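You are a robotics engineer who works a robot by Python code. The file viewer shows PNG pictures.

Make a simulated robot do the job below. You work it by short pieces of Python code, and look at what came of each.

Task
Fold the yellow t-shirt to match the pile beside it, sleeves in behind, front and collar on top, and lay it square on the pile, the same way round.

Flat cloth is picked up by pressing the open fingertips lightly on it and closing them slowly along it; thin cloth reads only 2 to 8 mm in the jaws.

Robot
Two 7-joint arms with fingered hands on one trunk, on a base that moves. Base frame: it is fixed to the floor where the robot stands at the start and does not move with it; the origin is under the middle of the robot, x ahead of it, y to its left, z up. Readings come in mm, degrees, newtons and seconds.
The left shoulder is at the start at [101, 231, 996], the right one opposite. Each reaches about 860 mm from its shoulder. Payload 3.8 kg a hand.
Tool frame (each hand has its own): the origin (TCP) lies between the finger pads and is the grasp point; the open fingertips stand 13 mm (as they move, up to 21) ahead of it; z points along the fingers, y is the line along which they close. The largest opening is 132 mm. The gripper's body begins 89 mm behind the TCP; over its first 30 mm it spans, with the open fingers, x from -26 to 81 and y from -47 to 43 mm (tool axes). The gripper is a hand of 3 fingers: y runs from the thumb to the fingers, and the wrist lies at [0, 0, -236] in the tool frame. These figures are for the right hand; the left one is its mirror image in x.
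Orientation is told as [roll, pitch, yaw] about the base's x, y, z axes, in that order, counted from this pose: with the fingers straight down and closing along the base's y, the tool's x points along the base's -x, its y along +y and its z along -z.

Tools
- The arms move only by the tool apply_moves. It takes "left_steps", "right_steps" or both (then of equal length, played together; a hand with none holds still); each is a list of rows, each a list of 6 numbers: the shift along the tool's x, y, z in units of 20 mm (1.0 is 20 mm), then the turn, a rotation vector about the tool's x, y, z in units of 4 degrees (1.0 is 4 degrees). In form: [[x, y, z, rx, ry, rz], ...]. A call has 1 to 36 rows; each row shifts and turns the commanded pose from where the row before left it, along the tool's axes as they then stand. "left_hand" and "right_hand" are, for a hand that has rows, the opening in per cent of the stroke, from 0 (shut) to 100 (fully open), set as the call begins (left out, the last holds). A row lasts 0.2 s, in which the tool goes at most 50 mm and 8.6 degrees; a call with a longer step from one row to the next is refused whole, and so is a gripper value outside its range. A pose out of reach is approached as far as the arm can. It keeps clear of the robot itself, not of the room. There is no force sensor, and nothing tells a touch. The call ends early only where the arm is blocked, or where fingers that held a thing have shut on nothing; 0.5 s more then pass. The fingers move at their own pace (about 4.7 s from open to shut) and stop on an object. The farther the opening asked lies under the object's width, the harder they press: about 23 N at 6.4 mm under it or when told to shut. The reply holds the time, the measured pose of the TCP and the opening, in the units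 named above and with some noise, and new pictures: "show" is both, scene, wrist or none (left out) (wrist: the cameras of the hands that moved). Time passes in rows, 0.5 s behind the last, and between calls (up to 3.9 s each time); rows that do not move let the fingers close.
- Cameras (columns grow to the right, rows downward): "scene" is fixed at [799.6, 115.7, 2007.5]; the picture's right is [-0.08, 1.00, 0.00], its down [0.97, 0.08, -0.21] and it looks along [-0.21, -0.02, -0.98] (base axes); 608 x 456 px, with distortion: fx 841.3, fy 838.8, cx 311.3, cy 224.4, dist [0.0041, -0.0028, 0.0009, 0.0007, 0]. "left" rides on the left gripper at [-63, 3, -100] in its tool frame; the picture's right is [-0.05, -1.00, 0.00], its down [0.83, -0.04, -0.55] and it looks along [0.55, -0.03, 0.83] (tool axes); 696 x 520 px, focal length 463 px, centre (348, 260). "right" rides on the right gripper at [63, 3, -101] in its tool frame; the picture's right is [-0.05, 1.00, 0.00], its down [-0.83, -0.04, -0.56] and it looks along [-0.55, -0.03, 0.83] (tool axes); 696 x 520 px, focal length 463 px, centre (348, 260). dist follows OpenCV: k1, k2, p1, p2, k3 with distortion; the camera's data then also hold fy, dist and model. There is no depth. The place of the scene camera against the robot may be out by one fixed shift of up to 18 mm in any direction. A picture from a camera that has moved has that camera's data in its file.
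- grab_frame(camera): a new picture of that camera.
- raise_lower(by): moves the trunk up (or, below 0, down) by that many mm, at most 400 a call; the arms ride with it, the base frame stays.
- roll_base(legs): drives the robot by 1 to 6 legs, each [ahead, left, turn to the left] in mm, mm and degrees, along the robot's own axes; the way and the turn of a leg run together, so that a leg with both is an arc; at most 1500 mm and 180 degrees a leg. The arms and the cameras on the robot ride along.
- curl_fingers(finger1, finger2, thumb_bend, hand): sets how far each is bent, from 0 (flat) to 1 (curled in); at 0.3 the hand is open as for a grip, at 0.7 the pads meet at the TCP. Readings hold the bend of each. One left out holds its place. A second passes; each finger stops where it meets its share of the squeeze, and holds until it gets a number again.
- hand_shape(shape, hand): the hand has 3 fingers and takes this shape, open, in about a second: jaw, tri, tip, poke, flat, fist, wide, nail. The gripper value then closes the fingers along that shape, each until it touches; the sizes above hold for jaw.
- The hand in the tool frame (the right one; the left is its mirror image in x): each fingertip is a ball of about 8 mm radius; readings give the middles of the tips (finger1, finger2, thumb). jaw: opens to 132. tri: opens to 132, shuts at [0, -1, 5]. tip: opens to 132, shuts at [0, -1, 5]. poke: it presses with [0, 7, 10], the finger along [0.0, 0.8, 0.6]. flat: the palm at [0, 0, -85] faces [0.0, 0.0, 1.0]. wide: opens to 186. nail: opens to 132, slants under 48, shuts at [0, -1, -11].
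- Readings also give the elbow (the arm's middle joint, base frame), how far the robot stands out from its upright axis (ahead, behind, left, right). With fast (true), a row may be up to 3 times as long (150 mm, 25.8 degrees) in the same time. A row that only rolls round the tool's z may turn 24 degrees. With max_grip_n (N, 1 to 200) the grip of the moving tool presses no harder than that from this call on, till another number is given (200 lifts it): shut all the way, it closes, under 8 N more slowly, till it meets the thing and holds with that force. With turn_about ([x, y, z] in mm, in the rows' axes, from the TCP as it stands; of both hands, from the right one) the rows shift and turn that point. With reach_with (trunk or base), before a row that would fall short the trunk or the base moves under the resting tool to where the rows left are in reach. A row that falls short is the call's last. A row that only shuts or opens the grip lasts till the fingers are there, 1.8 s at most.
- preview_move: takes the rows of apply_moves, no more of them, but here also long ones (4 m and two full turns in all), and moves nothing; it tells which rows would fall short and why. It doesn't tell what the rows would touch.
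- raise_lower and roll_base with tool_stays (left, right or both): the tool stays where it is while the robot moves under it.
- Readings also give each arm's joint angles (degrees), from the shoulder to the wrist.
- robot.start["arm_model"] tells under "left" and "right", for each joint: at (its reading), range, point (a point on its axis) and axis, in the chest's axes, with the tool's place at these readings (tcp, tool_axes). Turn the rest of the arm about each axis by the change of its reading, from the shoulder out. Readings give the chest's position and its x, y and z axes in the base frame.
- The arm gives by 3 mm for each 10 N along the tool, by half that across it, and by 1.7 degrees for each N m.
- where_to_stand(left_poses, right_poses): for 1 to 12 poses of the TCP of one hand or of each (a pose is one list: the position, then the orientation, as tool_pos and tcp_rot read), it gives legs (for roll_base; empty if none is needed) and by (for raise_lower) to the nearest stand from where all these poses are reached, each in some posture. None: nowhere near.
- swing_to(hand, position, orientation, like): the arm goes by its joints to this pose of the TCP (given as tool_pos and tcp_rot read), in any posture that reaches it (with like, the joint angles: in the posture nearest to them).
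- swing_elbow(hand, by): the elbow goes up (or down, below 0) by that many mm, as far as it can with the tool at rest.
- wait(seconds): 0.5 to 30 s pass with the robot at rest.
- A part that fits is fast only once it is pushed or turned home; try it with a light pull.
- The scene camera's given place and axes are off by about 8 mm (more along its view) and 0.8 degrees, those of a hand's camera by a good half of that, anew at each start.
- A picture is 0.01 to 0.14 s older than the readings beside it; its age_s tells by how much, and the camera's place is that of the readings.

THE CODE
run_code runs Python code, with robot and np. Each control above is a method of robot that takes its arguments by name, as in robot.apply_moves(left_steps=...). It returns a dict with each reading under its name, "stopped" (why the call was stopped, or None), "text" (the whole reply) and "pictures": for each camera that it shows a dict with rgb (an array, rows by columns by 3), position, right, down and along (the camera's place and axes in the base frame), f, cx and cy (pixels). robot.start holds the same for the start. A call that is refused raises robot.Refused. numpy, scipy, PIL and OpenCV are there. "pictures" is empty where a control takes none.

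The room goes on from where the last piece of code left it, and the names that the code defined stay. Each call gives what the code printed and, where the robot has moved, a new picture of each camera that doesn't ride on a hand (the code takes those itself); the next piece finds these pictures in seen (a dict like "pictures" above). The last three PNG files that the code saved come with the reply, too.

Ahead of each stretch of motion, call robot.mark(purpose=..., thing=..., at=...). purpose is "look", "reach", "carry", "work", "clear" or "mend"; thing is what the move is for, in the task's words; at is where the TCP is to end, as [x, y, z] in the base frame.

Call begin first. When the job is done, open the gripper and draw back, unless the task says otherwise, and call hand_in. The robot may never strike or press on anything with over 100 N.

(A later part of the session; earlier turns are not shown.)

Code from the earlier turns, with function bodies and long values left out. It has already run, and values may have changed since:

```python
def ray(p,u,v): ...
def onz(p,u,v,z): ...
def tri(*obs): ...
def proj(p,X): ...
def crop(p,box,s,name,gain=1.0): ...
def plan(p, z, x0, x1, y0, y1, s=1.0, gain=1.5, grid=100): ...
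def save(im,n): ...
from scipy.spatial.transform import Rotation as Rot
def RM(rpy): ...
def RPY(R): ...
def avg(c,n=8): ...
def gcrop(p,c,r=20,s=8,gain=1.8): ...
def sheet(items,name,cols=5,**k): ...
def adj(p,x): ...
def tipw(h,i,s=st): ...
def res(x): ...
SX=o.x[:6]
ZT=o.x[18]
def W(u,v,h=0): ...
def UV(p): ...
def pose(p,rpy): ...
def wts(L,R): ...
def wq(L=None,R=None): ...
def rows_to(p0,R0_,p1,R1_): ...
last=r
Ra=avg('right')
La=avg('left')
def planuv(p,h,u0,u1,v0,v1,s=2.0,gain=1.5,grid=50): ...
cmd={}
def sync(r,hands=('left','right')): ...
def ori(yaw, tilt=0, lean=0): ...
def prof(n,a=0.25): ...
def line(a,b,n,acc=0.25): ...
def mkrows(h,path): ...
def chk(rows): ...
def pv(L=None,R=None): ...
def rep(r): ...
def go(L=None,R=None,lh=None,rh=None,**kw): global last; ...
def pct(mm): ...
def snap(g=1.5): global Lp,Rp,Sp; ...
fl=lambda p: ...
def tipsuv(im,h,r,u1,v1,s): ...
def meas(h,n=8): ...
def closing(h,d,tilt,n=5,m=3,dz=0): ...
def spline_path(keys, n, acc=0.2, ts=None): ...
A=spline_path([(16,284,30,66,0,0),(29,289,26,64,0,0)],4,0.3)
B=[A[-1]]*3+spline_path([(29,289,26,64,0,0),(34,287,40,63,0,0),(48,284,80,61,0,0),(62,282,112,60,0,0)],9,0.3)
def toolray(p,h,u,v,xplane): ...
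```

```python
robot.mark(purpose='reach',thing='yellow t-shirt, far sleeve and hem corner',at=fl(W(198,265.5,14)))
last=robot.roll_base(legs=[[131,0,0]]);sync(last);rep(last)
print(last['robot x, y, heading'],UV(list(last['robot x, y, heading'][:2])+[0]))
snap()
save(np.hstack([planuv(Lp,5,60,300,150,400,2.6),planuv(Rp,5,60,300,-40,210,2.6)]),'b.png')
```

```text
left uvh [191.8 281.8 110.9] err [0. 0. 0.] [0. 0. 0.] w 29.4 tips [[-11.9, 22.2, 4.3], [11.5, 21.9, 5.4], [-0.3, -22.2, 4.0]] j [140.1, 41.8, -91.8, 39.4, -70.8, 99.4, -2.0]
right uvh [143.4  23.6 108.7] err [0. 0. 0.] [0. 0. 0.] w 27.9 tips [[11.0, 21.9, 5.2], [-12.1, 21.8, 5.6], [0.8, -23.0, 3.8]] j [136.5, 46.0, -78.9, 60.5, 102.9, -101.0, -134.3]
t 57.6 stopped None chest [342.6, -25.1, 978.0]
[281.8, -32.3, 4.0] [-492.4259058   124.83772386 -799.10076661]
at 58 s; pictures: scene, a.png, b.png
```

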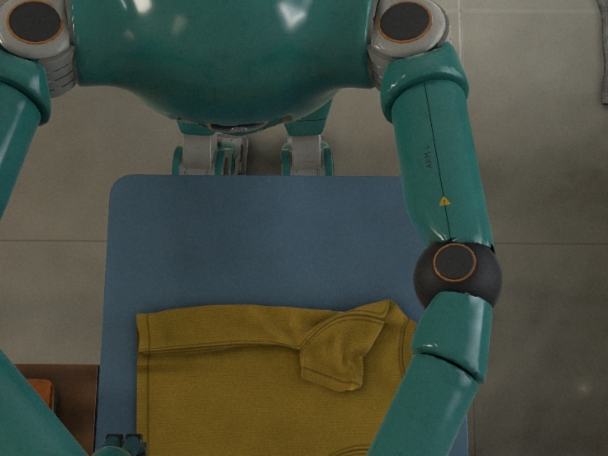

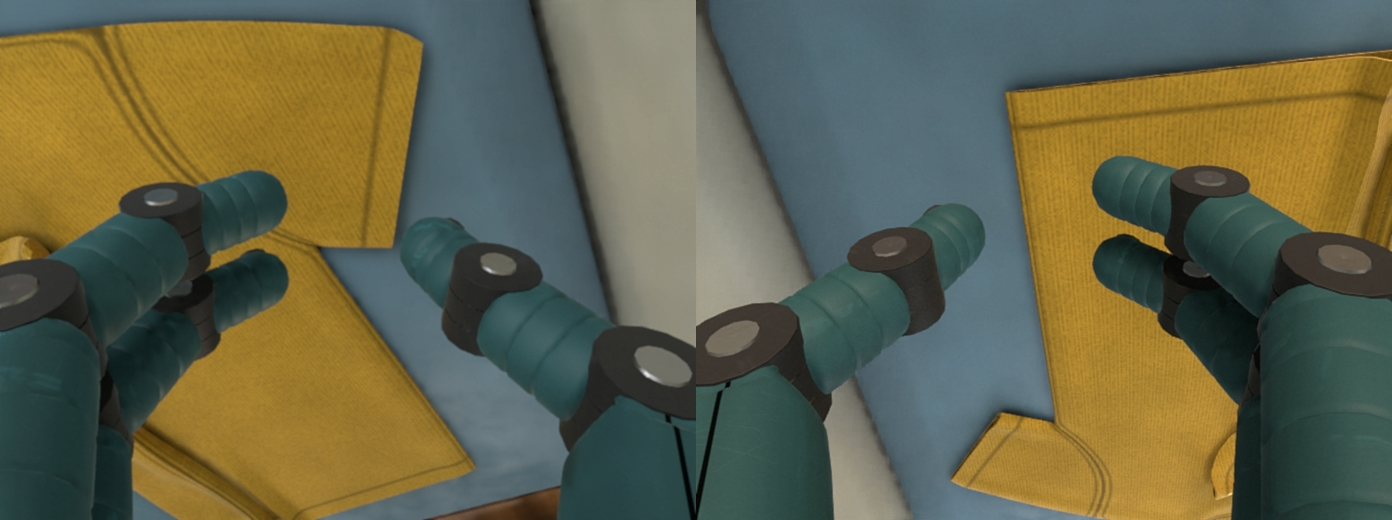

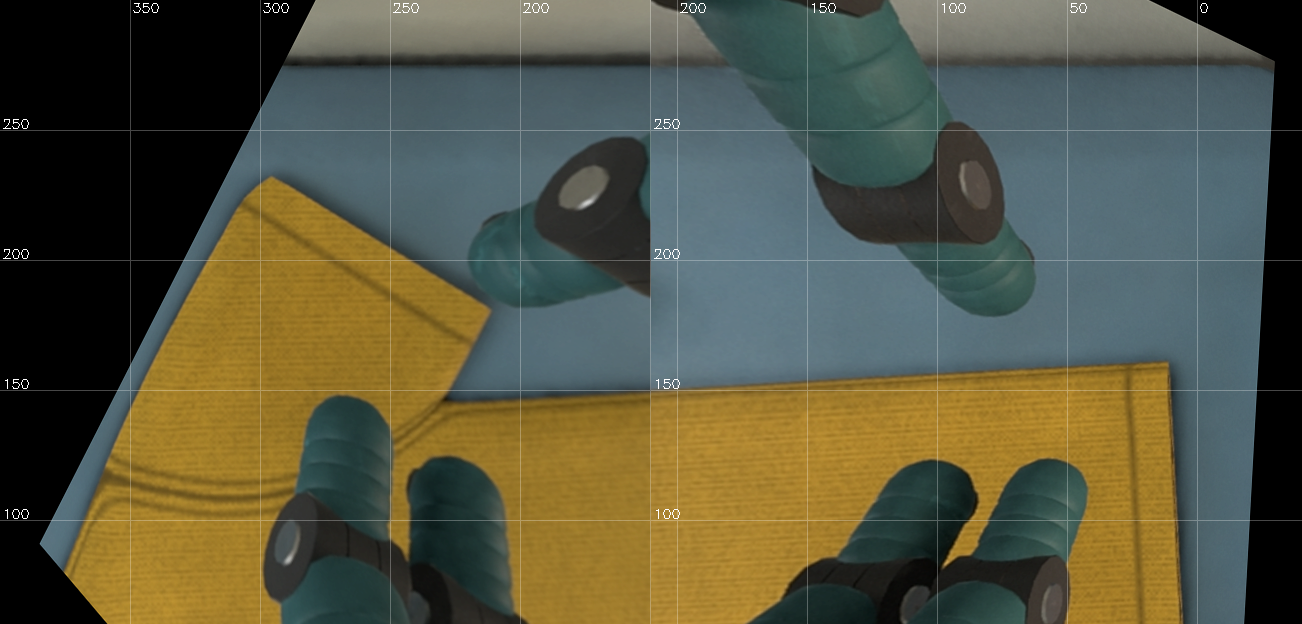

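```python
Sp=adj(avg('scene',10),SX)
save(planuv(Sp,8,-130,130,-30,430,2.6,gain=1.9),'b.png');crop(Sp,(280,280,440,420),7,'c.png',2.0)
```

```text
at 58 s; pictures: b.png, c.png
```

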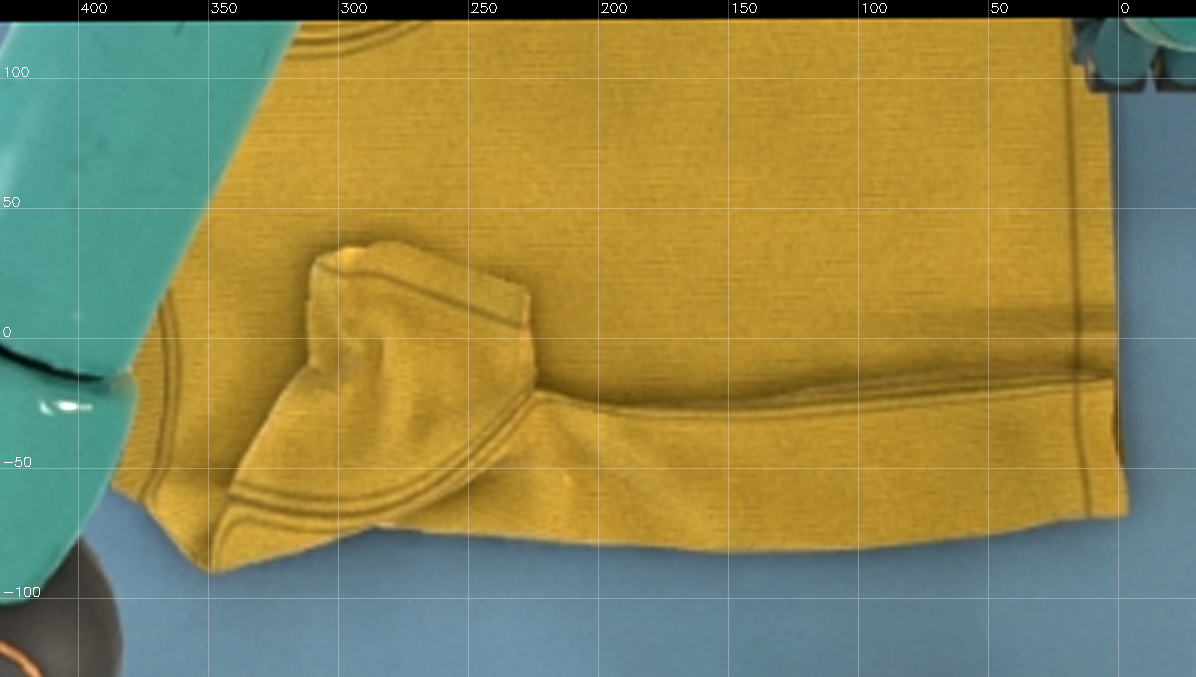

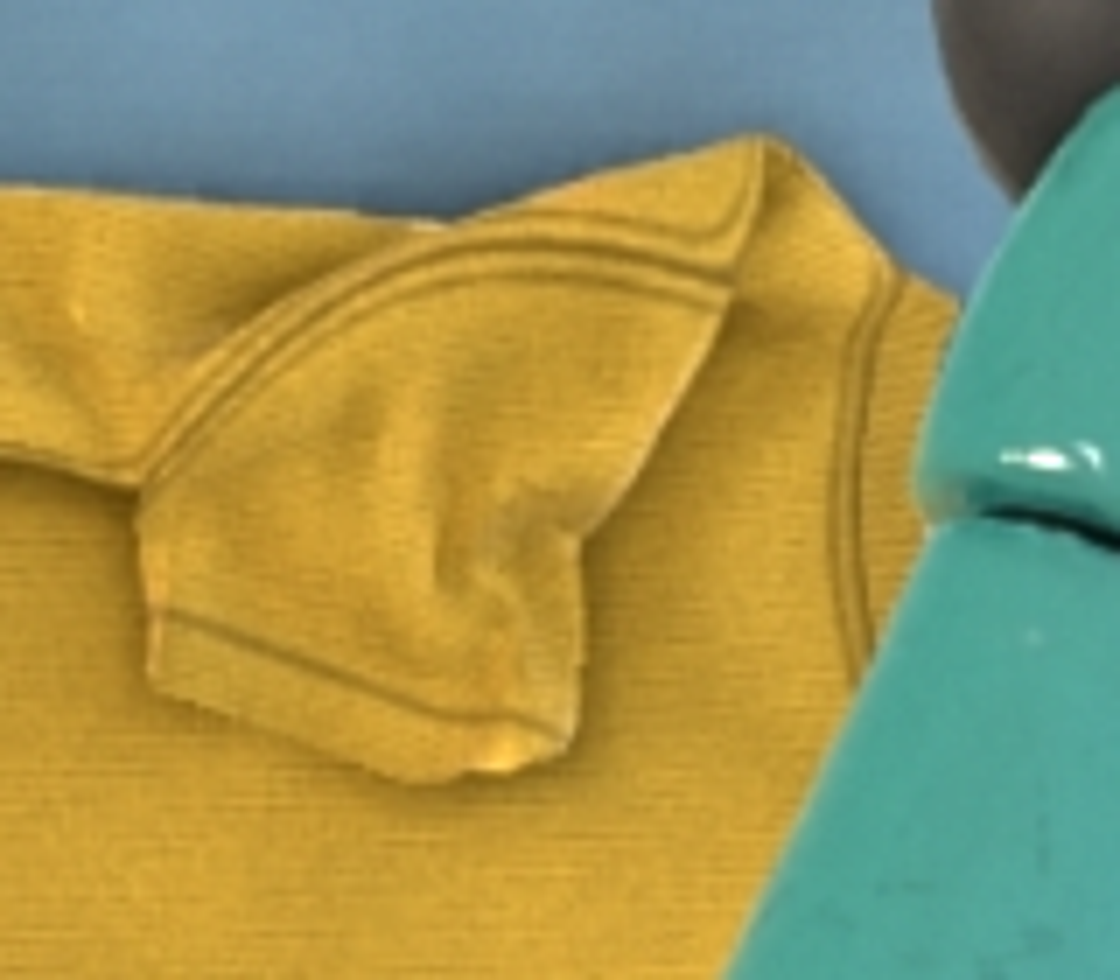

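```python
gL=(W(202,279,14),ori(59,-3));gR=(W(143,34,14),ori(93,-3.5))
A=line(cmd['left'],gL,9,0.35);B=line(cmd['right'],gR,9,0.35)
if pv(A,B):
    go(A,B);snap()
```

```text
L 9 (np.float64(16.6), np.float64(0.5))
R 9 (np.float64(16.3), np.float64(0.8))
every row is in reach
left fingertips at the last pose, as now bent (base frame): [[948.0, 193.0, 810.0], [937.0, 171.0, 810.0], [983.0, 162.0, 809.0]]
right fingertips at the last pose, as now bent (base frame): [[901.0, -91.0, 810.0], [898.0, -67.0, 810.0], [944.0, -74.0, 808.0]]
left uvh [201.9 278.3  17. ] err [-0.1 -0.7  3. ] [ 0.1 -0.2 -0.1] w 29.4 tips [[-11.9, 22.2, 4.3], [11.5, 21.9, 5.4], [-0.3, -22.2, 4.0]] j [132.0, 38.1, -92.7, 37.5, -72.7, 93.6, -3.9]
right uvh [143.1  34.2  17.7] err [0.1 0.2 3.7] [ 0.3 -0.4  0.1] w 28.1 tips [[11.0, 21.9, 5.2], [-12.1, 21.8, 5.6], [-0.3, -22.1, 4.5]] j [128.9, 43.7, -80.9, 61.7, 101.7, -94.7, -136.6]
t 59.7 stopped None chest [342.1, -25.2, 976.5]
at 60 s; pictures: scene, a.png
```

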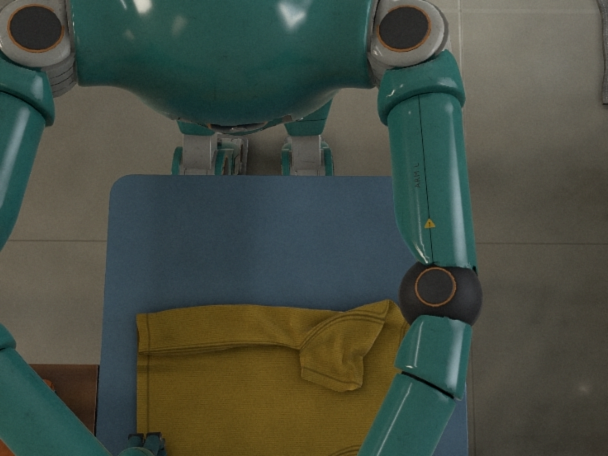

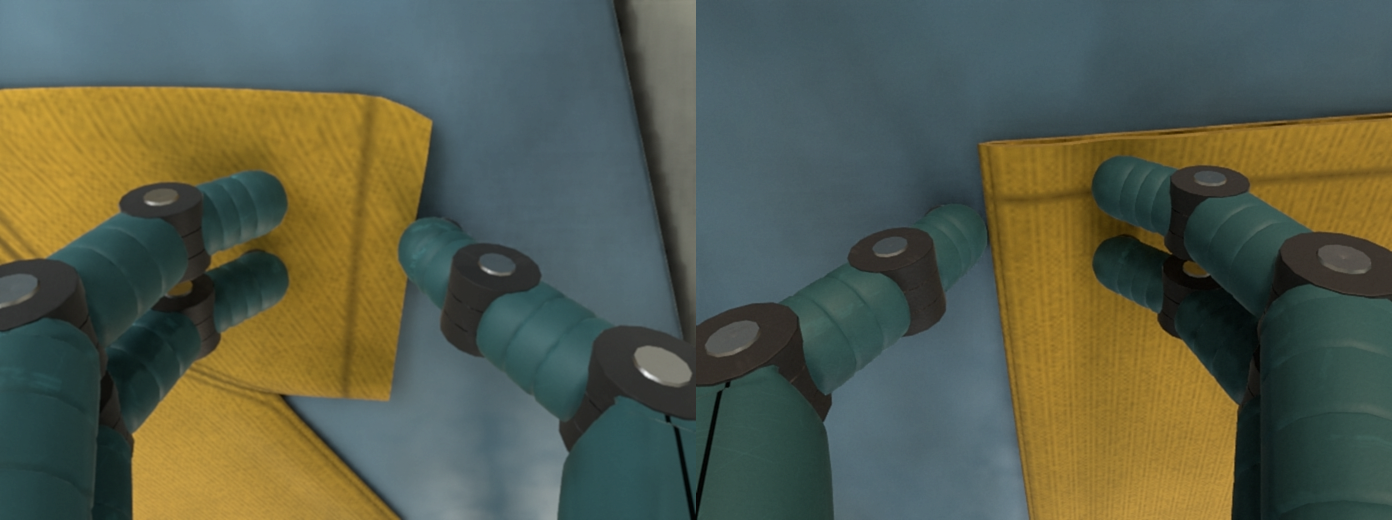

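```python
go(closing('left',15,0,n=4,m=3),closing('right',15,0,n=4,m=3),0,0);snap()
```

```text
left uvh [188.8 286.1  18.3] err [-0.3 -0.6  4.3] [ 0.1 -0.  -0.1] w 0.0 tips [[-12.0, 4.9, 6.4], [12.4, 5.0, 5.8], [0.6, -8.3, 5.8]] j [132.3, 43.0, -92.6, 46.5, -72.6, 92.6, 0.1]
right uvh [127.6  33.5  18.2] err [-0.4  0.3  4.2] [ 0.3 -0.3  0.2] w 0.0 tips [[11.8, 4.9, 5.6], [-11.1, 4.7, 6.4], [0.4, -7.4, 4.6]] j [128.5, 46.1, -80.3, 67.5, 102.0, -94.5, -133.3]
t 61.6 stopped None chest [341.8, -25.2, 976.4]
at 62 s; pictures: scene, a.png
```

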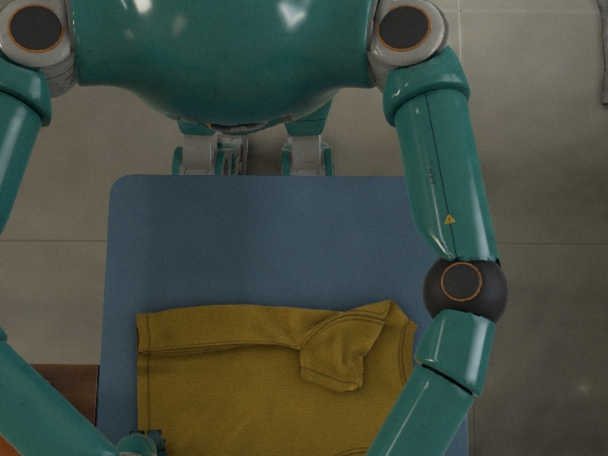

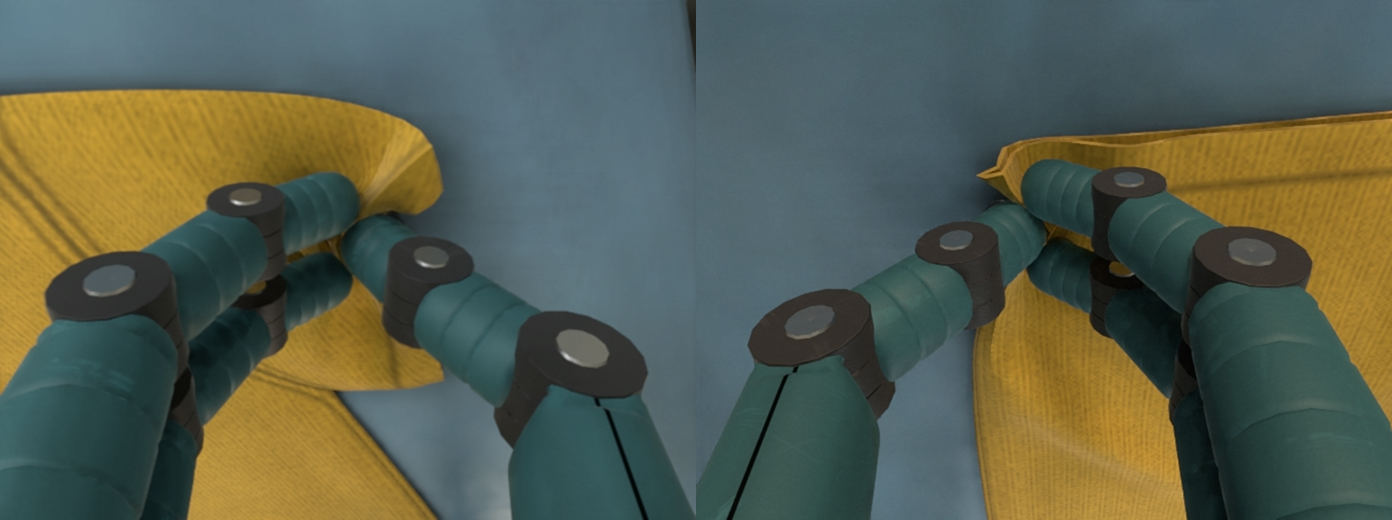

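```python
cl=UV(cmd['left'][0]);cr=UV(cmd['right'][0])
kL=[(cl[0],cl[1],14,59,-3,0),(172,287,44,66,-1,0),(134,287,72,78,1,0),(95,287,84,90,3,0),(62,287,70,101,5,0),(36,287,52,110,7,0),(17,287,38,117,8,0)]
kR=[(cr[0],cr[1],14,93,-3.5,0),(123,33,29,93,-1,0),(110,33,42,93,2,0),(95,33,48,93,5,0),(82,33,41,93,8,0),(70,33,33,93,10,0),(60,33,27,93,12,0)]
FL=spline_path(kL,22);FR=spline_path(kR,22)
if pv(FL,FR):
    robot.mark(purpose='work',thing='yellow t-shirt: fold the far side and sleeve in',at=fl(FL[-1][0]))
    go(FL[:11],FR[:11]);snap()
```

```text
L 22 (np.float64(17.3), np.float64(4.4))
R 22 (np.float64(6.7), np.float64(1.1))
every row is in reach
left fingertips at the last pose, as now bent (base frame): [[769.0, 175.0, 831.0], [780.0, 154.0, 831.0], [785.0, 171.0, 834.0]]
right fingertips at the last pose, as now bent (base frame): [[838.0, -96.0, 820.0], [834.0, -72.0, 821.0], [847.0, -83.0, 823.0]]
left uvh [ 94.7 287.1  85. ] err [-0.3  0.1  1. ] [-0.   0.2 -0.2] w 0.0 tips [[-11.6, 3.9, 5.3], [12.4, 5.0, 5.8], [0.5, -9.0, 4.6]] j [142.0, 63.3, -92.9, 86.8, -70.4, 88.6, 52.0]
right uvh [94.8 33.7 48.5] err [-0.2  0.7  0.5] [ 0.1 -0.3  0.1] w 0.0 tips [[11.9, 4.5, 5.3], [-11.7, 3.4, 4.7], [0.0, -7.1, 4.4]] j [130.3, 54.7, -78.1, 88.0, 98.0, -91.1, -120.8]
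t 64.6 stopped None chest [342.7, -25.1, 978.2]
at 65 s; pictures: scene, a.png
```

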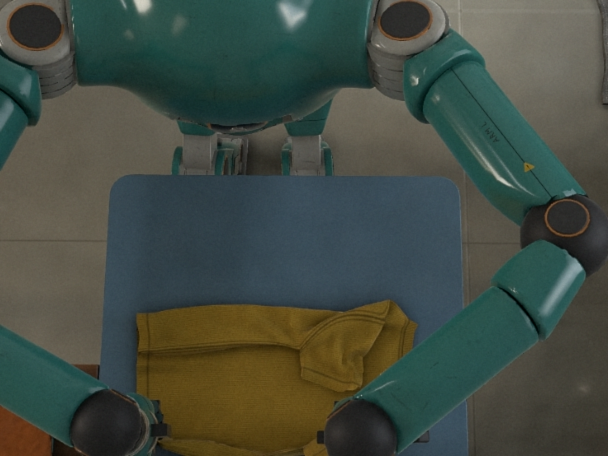

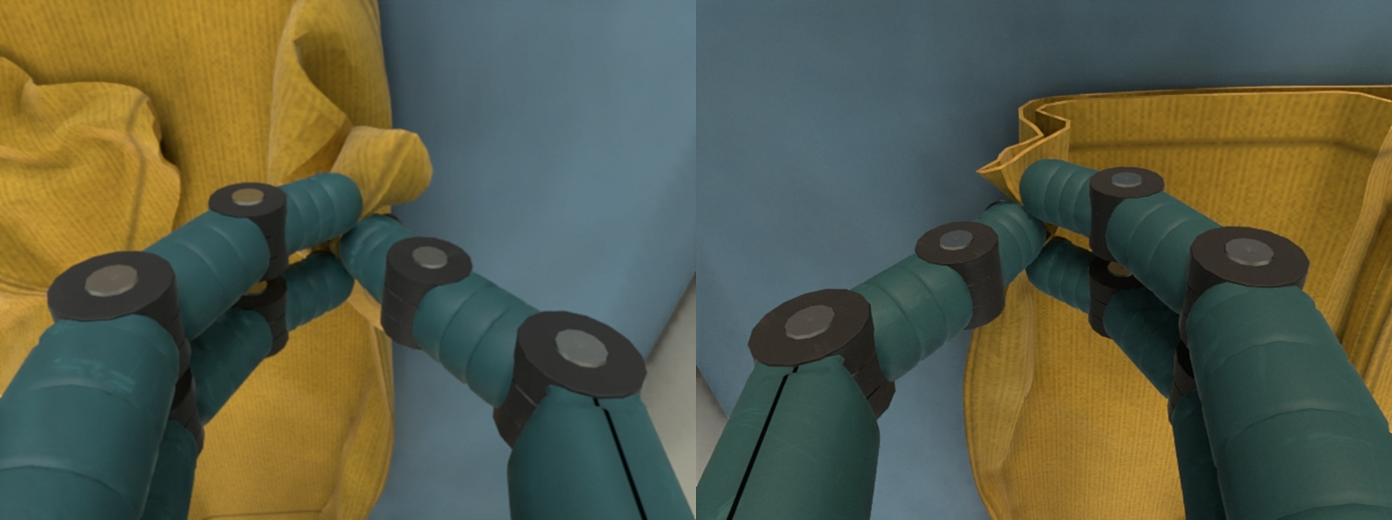

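```python
go(FL[11:],FR[11:]);snap()
save(planuv(Sp,8,-130,130,-30,430,2.6,gain=1.9),'b.png')
save(np.hstack([planuv(Lp,7,-100,140,100,400,2.2),planuv(Rp,7,-100,140,-20,280,2.2)]),'c.png')
```

```text
left uvh [ 17.3 287.2  39.1] err [0.3 0.2 1.1] [-0.1 -0.1  0.1] w 0.0 tips [[-12.0, 3.5, 5.8], [12.5, 4.2, 6.0], [0.5, -9.0, 4.6]] j [144.4, 70.3, -98.2, 113.1, -77.4, 80.8, 97.2]
right uvh [59.8 32.8 27. ] err [-0.2 -0.2 -0. ] [-0.2 -0.1  0. ] w 0.0 tips [[11.9, 4.5, 5.3], [-11.7, 3.4, 4.7], [0.0, -7.1, 4.4]] j [129.2, 60.1, -79.6, 105.2, 91.2, -85.3, -108.9]
t 67.7 stopped None chest [342.6, -25.1, 978.1]
at 68 s; pictures: scene, a.png, b.png, c.png
```

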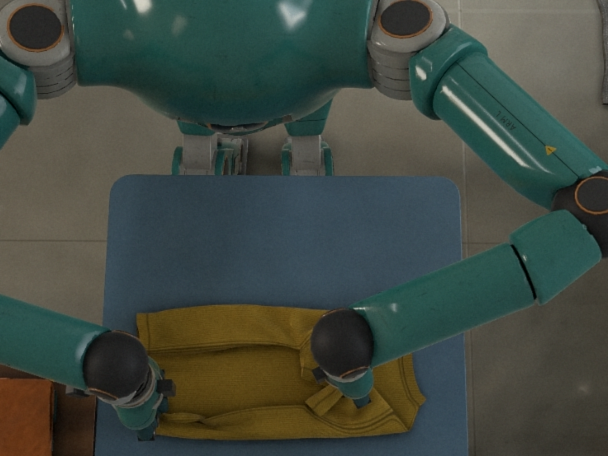

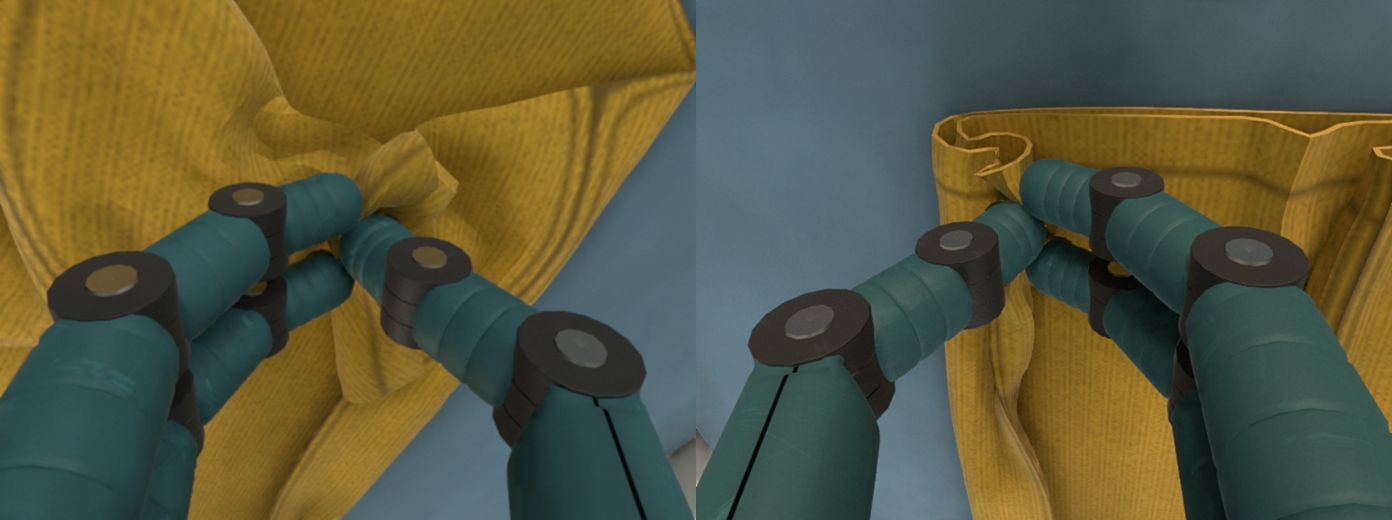

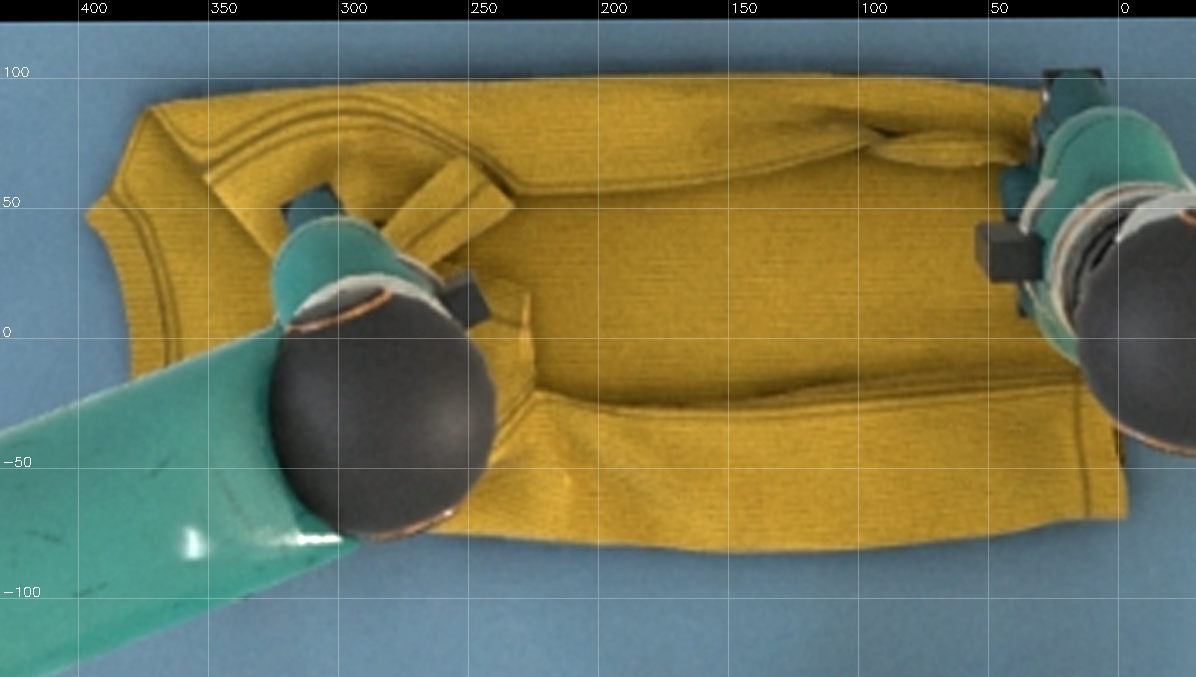

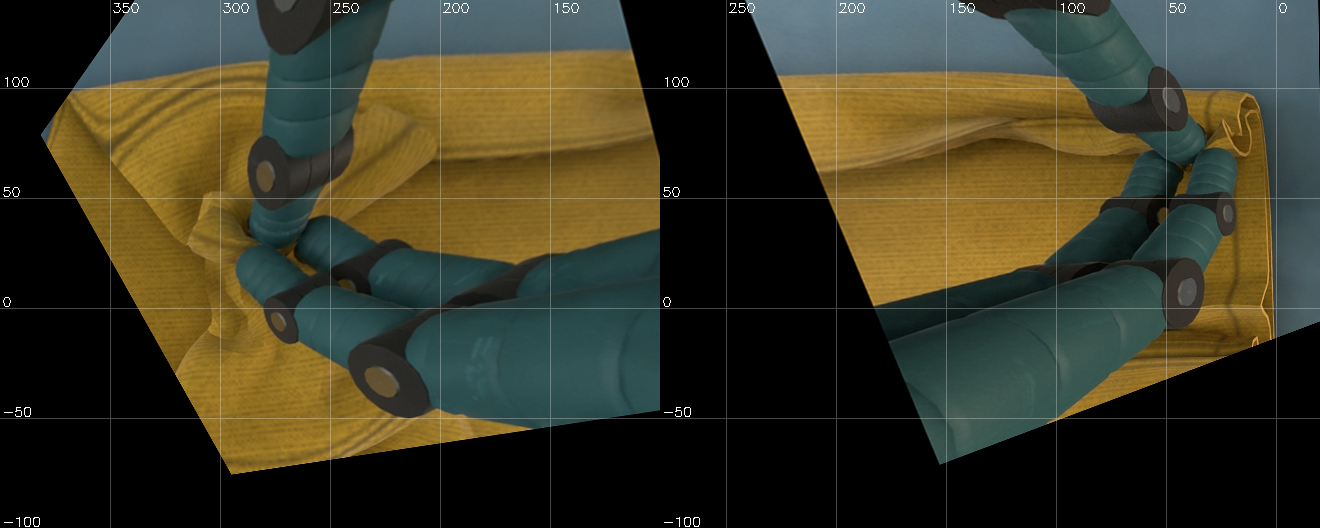

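```python
A=spline_path([(17,287,38,117,8,0),(-4,288,36,119,10,0)],5,0.3);B=spline_path([(60,33,27,93,12,0),(41,32,27,93,14,0)],5,0.3)
go(A,B);snap()
save(planuv(Sp,8,-130,130,-30,430,2.6,gain=1.9),'b.png')
```

```text
left uvh [ -4.  288.3  37.2] err [0.  0.3 1.2] [ 0.1 -0.1 -0.3] w 0.0 tips [[-12.0, 3.5, 5.8], [12.5, 4.2, 6.0], [0.5, -9.0, 4.6]] j [145.4, 71.5, -98.2, 119.1, -79.5, 81.1, 104.0]
right uvh [40.4 32.7 27. ] err [-0.6  0.7 -0. ] [ 0.1  0.1 -0.1] w 0.0 tips [[11.9, 4.5, 5.3], [-11.7, 3.4, 4.7], [0.0, -7.1, 4.4]] j [129.1, 62.1, -79.1, 111.6, 89.6, -84.8, -104.2]
t 68.9 stopped None chest [342.5, -25.0, 978.1]
at 69 s; pictures: scene, a.png, b.png
```

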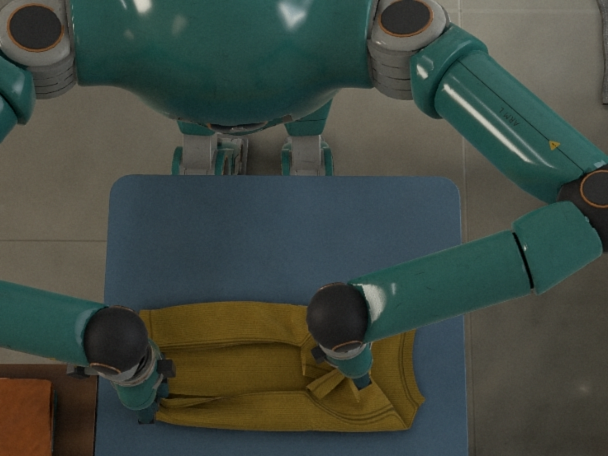

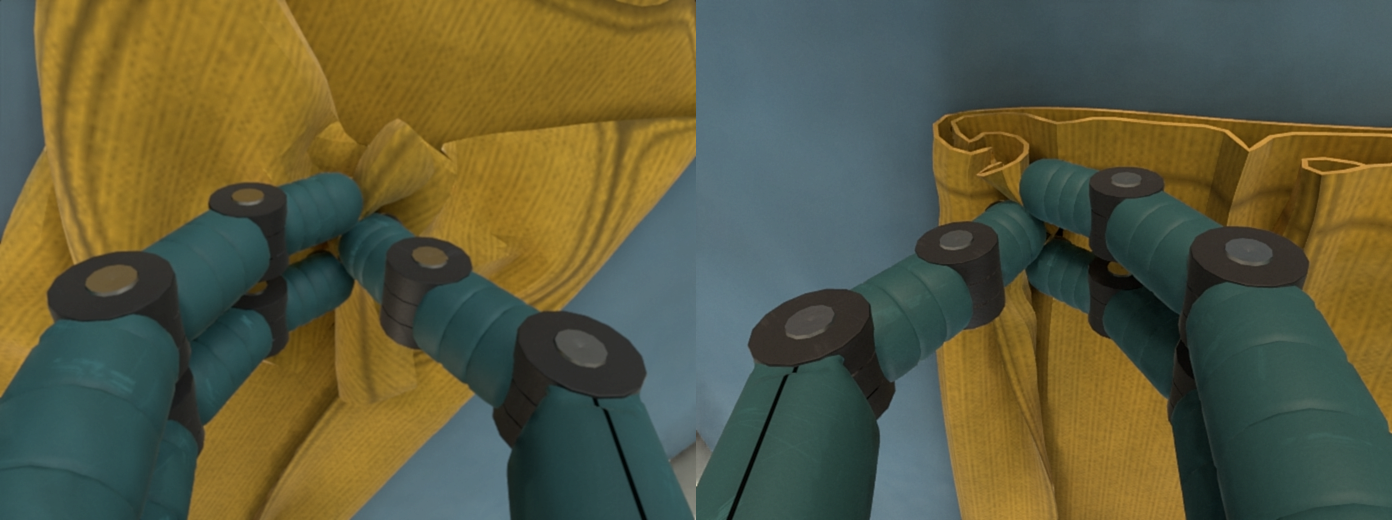

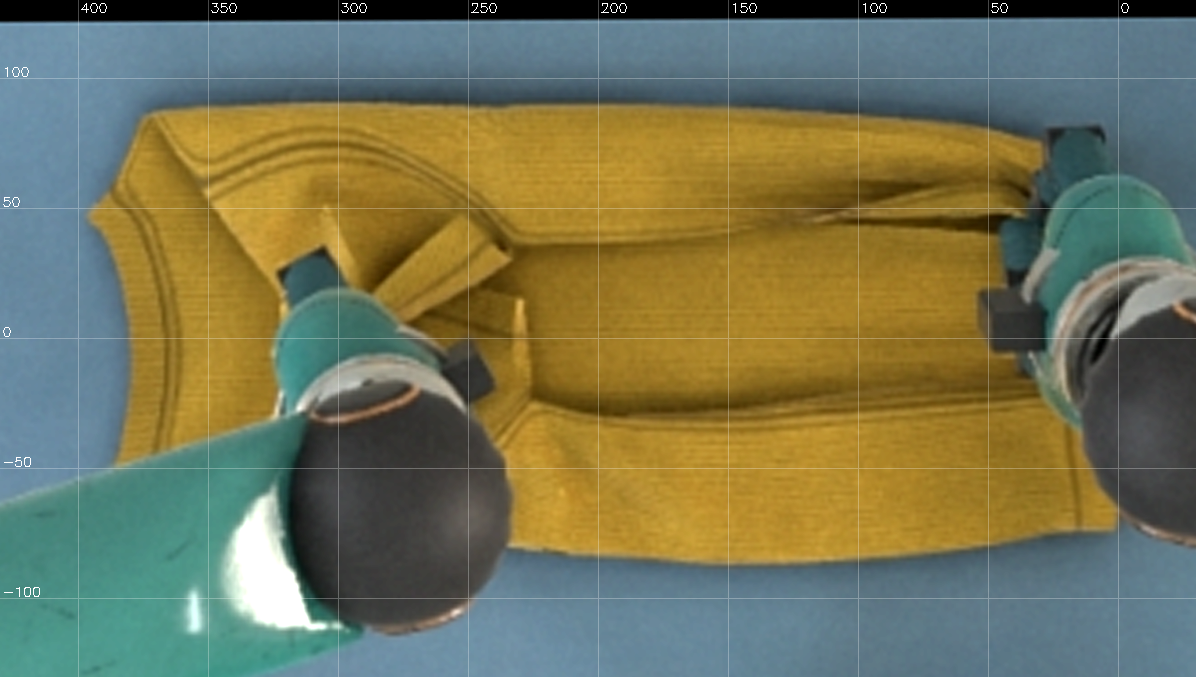

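```python
A=[cmd['left']]*3;B=spline_path([(41,32,27,93,14,0),(52,32,28,93,14,0)],3,0.3)
go(A,B)
kL=[(-4,288,36,119,10,0),(-12,284,38,119,10,0),(-22,279,48,117,9,0),(-24,262,85,105,5,0),(-5,225,125,85,0,0)]
kR=[(52,32,28,93,14,0),(43,32,30,93,14,0),(28,32,38,91,11,0),(2,24,76,80,5,0),(-25,10,115,62,0,0)]
A=[cmd['left']]+spline_path(kL,15,0.12,ts=[0,.27,.47,.72,1]);B=[cmd['right']]+spline_path(kR,15,0.12,ts=[0,.27,.47,.72,1])
if pv(A,B):
    robot.mark(purpose='clear',thing='yellow t-shirt, far side',at=fl(A[-1][0]))
    go(A,B,pct(30),pct(30));snap()
    save(planuv(Sp,8,-130,130,-30,430,2.6,gain=1.9),'b.png')
```

```text
left uvh [ -3.9 288.2  37.3] err [0.1 0.2 1.3] [ 0.1 -0.  -0.3] w 0.0 tips [[-12.0, 3.5, 5.8], [12.5, 4.2, 6.0], [0.5, -9.0, 4.6]] j [145.4, 71.5, -98.2, 119.1, -79.5, 81.1, 103.9]
right uvh [51.6 32.3 27.9] err [-0.4  0.3 -0.1] [0.1 0.2 0. ] w 0.0 tips [[11.9, 4.5, 5.3], [-11.7, 3.4, 4.7], [0.0, -7.1, 4.4]] j [128.9, 61.5, -79.0, 108.9, 89.6, -84.9, -106.3]
t 69.8 stopped None chest [342.6, -25.1, 978.1]
L 16 (np.float64(16.3), np.float64(5.7))
R 16 (np.float64(16.1), np.float64(5.2))
every row is in reach
left fingertips at the last pose, as now bent (base frame): [[756.0, 115.0, 920.0], [756.0, 91.0, 919.0], [768.0, 103.0, 920.0]]
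right fingertips at the last pose, as now bent (base frame): [[747.0, -122.0, 908.0], [757.0, -101.0, 909.0], [762.0, -116.0, 909.0]]
left uvh [ -5.2 224.8 125.9] err [-0.2 -0.2  0.9] [-0.  -0.3 -0.1] w 30.2 tips [[-13.0, 23.0, 4.9], [12.2, 23.3, 5.2], [-0.3, -24.1, 3.6]] j [148.6, 62.5, -88.4, 101.9, -62.8, 91.7, 65.1]
right uvh [-25.4   9.8 115.4] err [-0.4 -0.2  0.4] [-0.1  0.1  0.1] w 31.5 tips [[12.4, 22.9, 5.5], [-11.7, 23.2, 4.8], [0.4, -23.5, 4.6]] j [138.8, 66.1, -76.0, 108.3, 113.4, -97.1, -77.5]
t 74.3 stopped None chest [342.5, -25.2, 978.6]
at 74 s; pictures: scene, a.png, b.png
```

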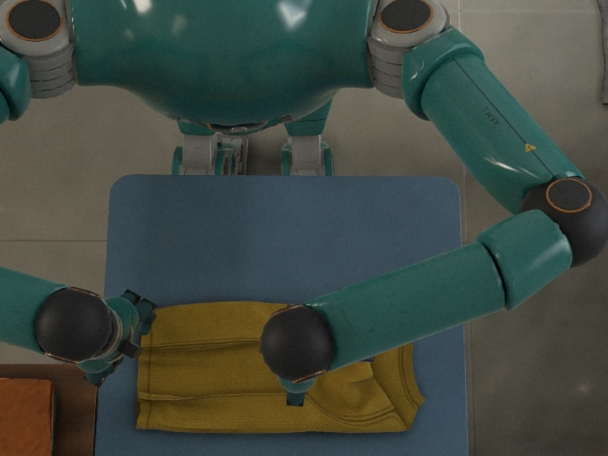

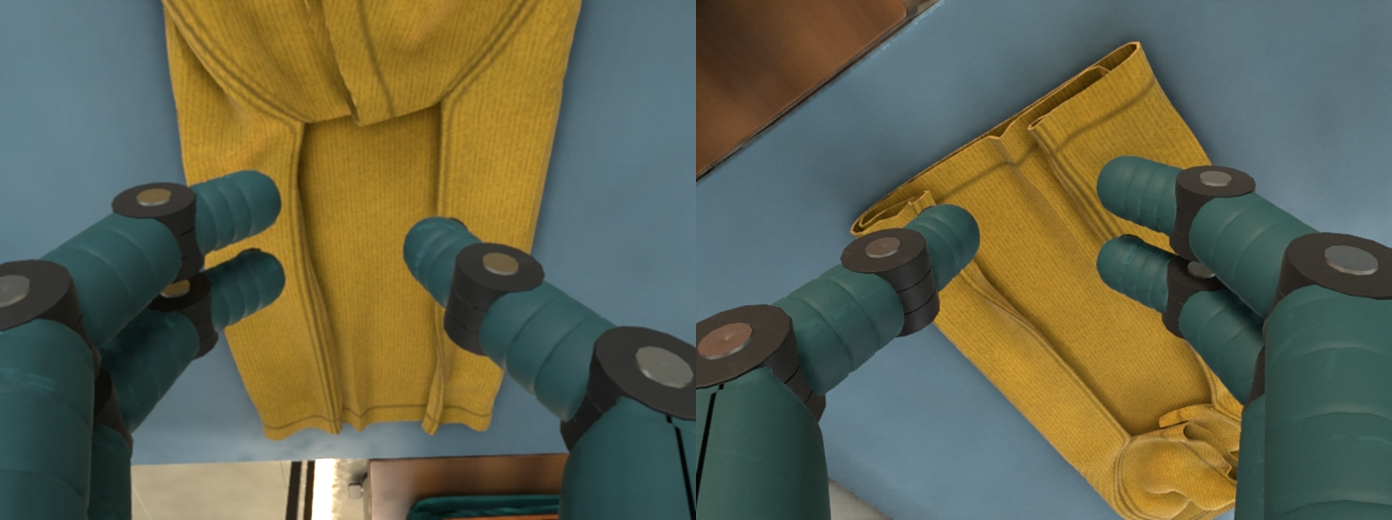

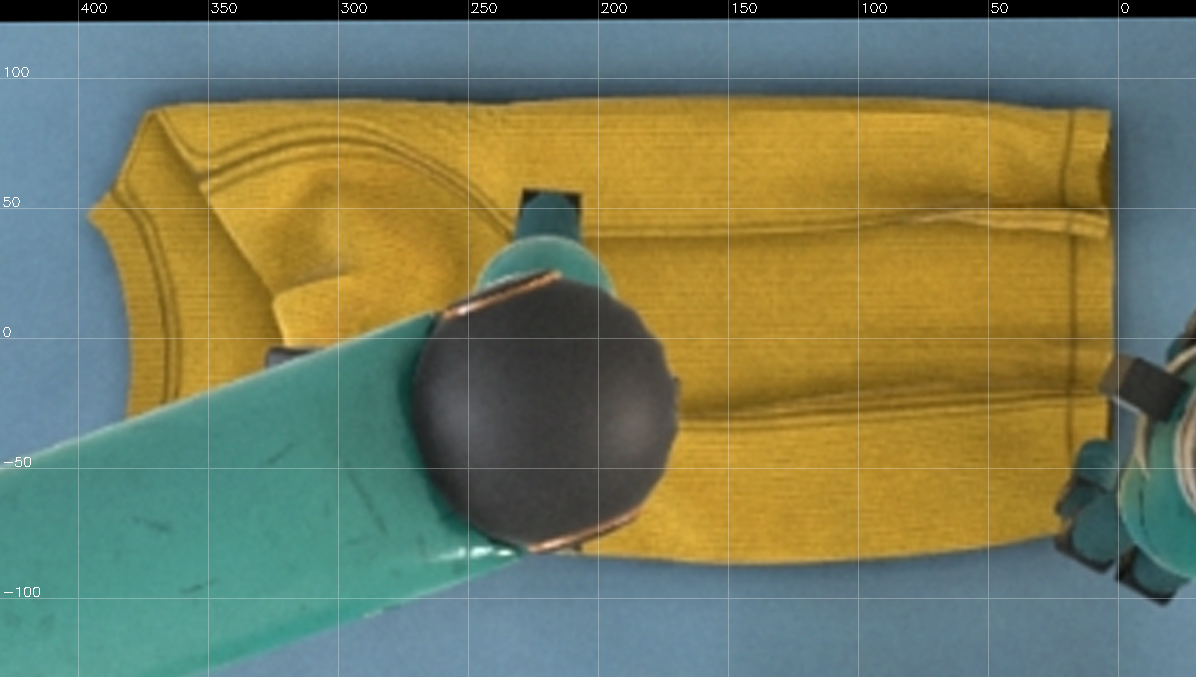

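```python
AM=robot.start['arm_model']
def fk(h,q,r=None):
    r=r or last;m=AM[h];pts=[np.array(p,float) for p in m['point']];ax=[np.array(a,float) for a in m['axis']]
    Rr_=np.eye(3);t=np.zeros(3);out=[]
    for i in range(7):
        out.append(Rr_@pts[i]+t)
        Ri=Rot.from_rotvec(ax[i]/np.linalg.norm(ax[i])*np.radians(q[i]-m['at'][i])).as_matrix()
        t=Rr_@(pts[i]-Ri@pts[i])+t;Rr_=Rr_@Ri
    tcp=Rr_@np.array(m['tcp'])+t;TA=Rr_@np.array(m['tool_axes']).T
    C=np.array(r['chest axes']).T;c=np.array(r['chest position'])
    return [C@p+c for p in out],C@tcp+c,C@TA
for h in('left','right'):
    pts,t,TA=fk(h,last[h+'_joint angles']);print(h,UV(t).round(),[UV(p).round().tolist() for p in (pts[1],pts[3],pts[5])],UV(last[h+'_elbow']).round())
preL=spline_path([(-5,225,125,85,0,0),(42,110,112,42,-3,0),(68,22,52,0,-7,0)],16,0.25)
preR=spline_path([(-25,10,115,62,0,0),(-48,14,92,28,-3,0),(-52,19,52,0,-7,0)],16,0.25)
def hemkeys(u,lean):
    return [(u,34,20,0,-7,0),(u,62,58,0,-4,lean*.2),(u,115,104,0,1,lean*.5),(u,178,124,0,7,lean*.8),(u,235,102,0,12,lean),(u,285,66,0,17,lean),(u,315,48,0,20,lean)]
pv(preL,preR)
pv(preL[::2]+[preL[-1]]+spline_path(hemkeys(68,0),20),preR[::2]+[preR[-1]]+spline_path(hemkeys(-52,-18),20))
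crop(Rp,(130,20,480,280),3.5,'b.png',1.5)
```

```text
left [ -5. 225. 126.] [[-385.0, 359.0, 192.0], [-131.0, 495.0, 340.0], [-6.0, 225.0, 363.0]] [-131.  496.  339.]
right [-25.  10. 115.] [[-385.0, -105.0, 189.0], [-129.0, -266.0, 304.0], [-25.0, 10.0, 352.0]] [-129. -266.  304.]
L 16 (np.float64(21.4), np.float64(7.2))
R 16 (np.float64(7.1), np.float64(5.8))
every row is in reach
left fingertips at the last pose, as now bent (base frame): [[858.0, -70.0, 850.0], [834.0, -71.0, 850.0], [849.0, -117.0, 845.0]]
right fingertips at the last pose, as now bent (base frame): [[714.0, -84.0, 849.0], [738.0, -82.0, 849.0], [729.0, -129.0, 845.0]]
L 29 (np.float64(40.8), np.float64(14.3))
R 29 (np.float64(34.2), np.float64(11.0))
every row is in reach
left fingertips at the last pose, as now bent (base frame): [[837.0, 219.0, 836.0], [813.0, 217.0, 836.0], [828.0, 174.0, 853.0]]
right fingertips at the last pose, as now bent (base frame): [[695.0, 207.0, 832.0], [718.0, 211.0, 839.0], [709.0, 165.0, 852.0]]
at 74 s; pictures: scene, b.png
```

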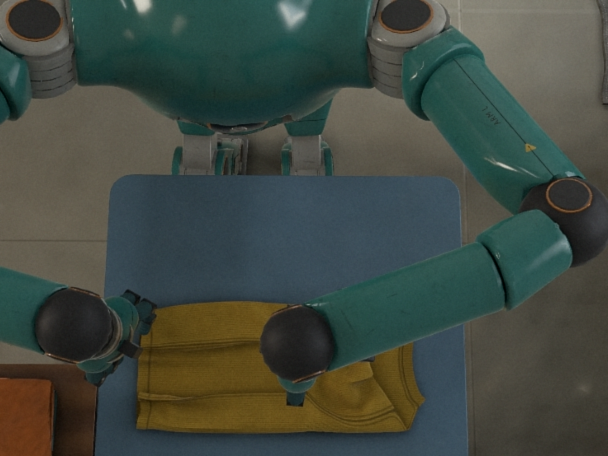

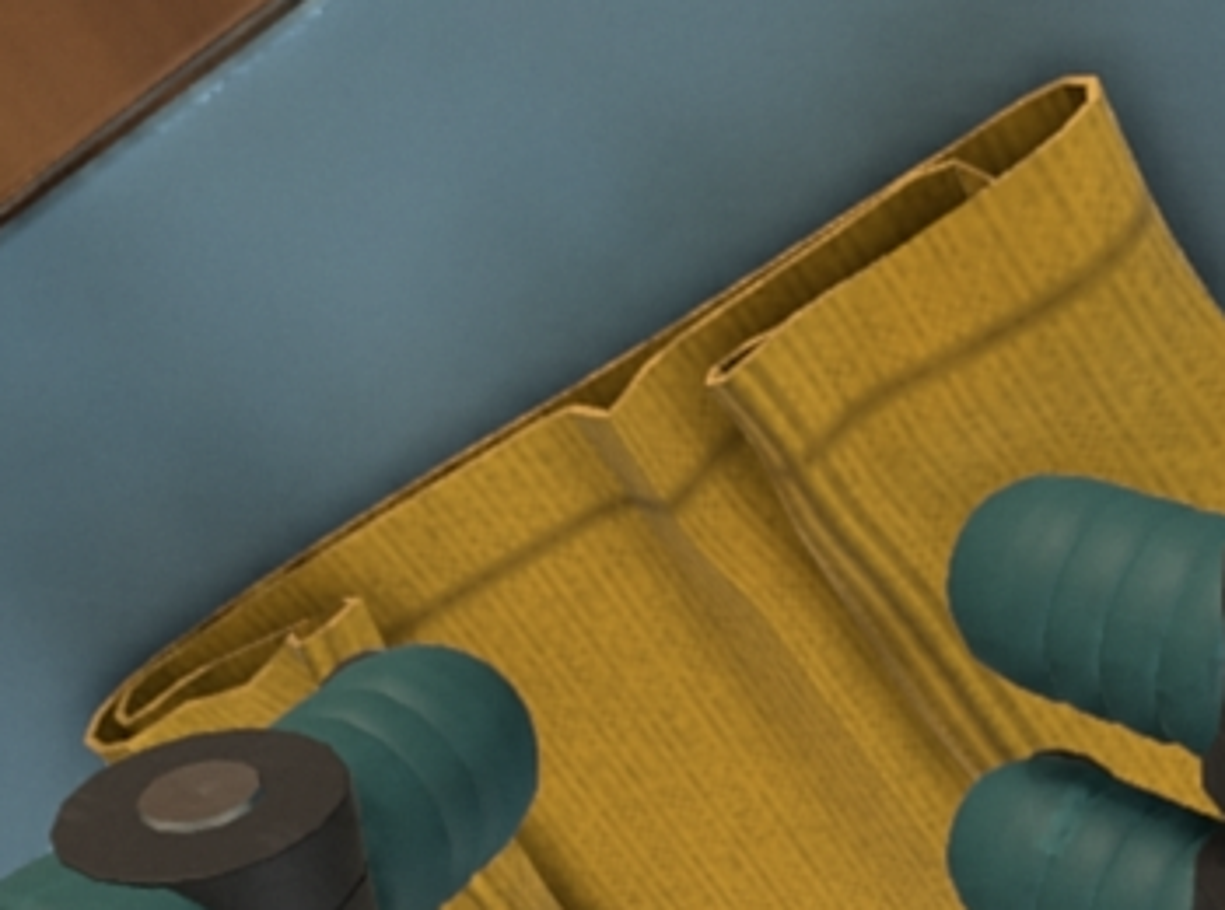

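```python
robot.mark(purpose='reach',thing='yellow t-shirt, hem corners',at=fl(W(68,19,18)))
go(preL,preR);snap()
save(np.hstack([tipsuv(planuv(Lp,7,-110,120,-50,120,3.2),'left',last,120,120,3.2),tipsuv(planuv(Rp,7,-110,120,-50,120,3.2),'right',last,120,120,3.2)]),'c.png')
save(planuv(Sp,8,-130,130,-30,430,2.6,gain=1.9),'b.png')
```

```text
left uvh [67.5 22.3 52.9] err [-0.5  0.3  0.9] [ 0.  -0.1 -0.2] w 30.2 tips [[-13.0, 23.0, 4.9], [12.2, 23.3, 5.2], [-0.3, -24.1, 3.6]] j [141.4, 15.2, -85.8, 48.4, -74.7, 98.2, -27.2]
right uvh [-52.5  18.4  52.6] err [-0.5 -0.6  0.6] [-0.1 -0.  -0.1] w 31.5 tips [[12.4, 22.9, 5.5], [-11.7, 23.2, 4.8], [0.4, -23.5, 4.6]] j [137.5, 72.0, -84.3, 120.5, 111.3, -79.9, -12.8]
t 77.9 stopped None chest [342.6, -25.1, 978.1]
at 78 s; pictures: scene, a.png, c.png, b.png
```

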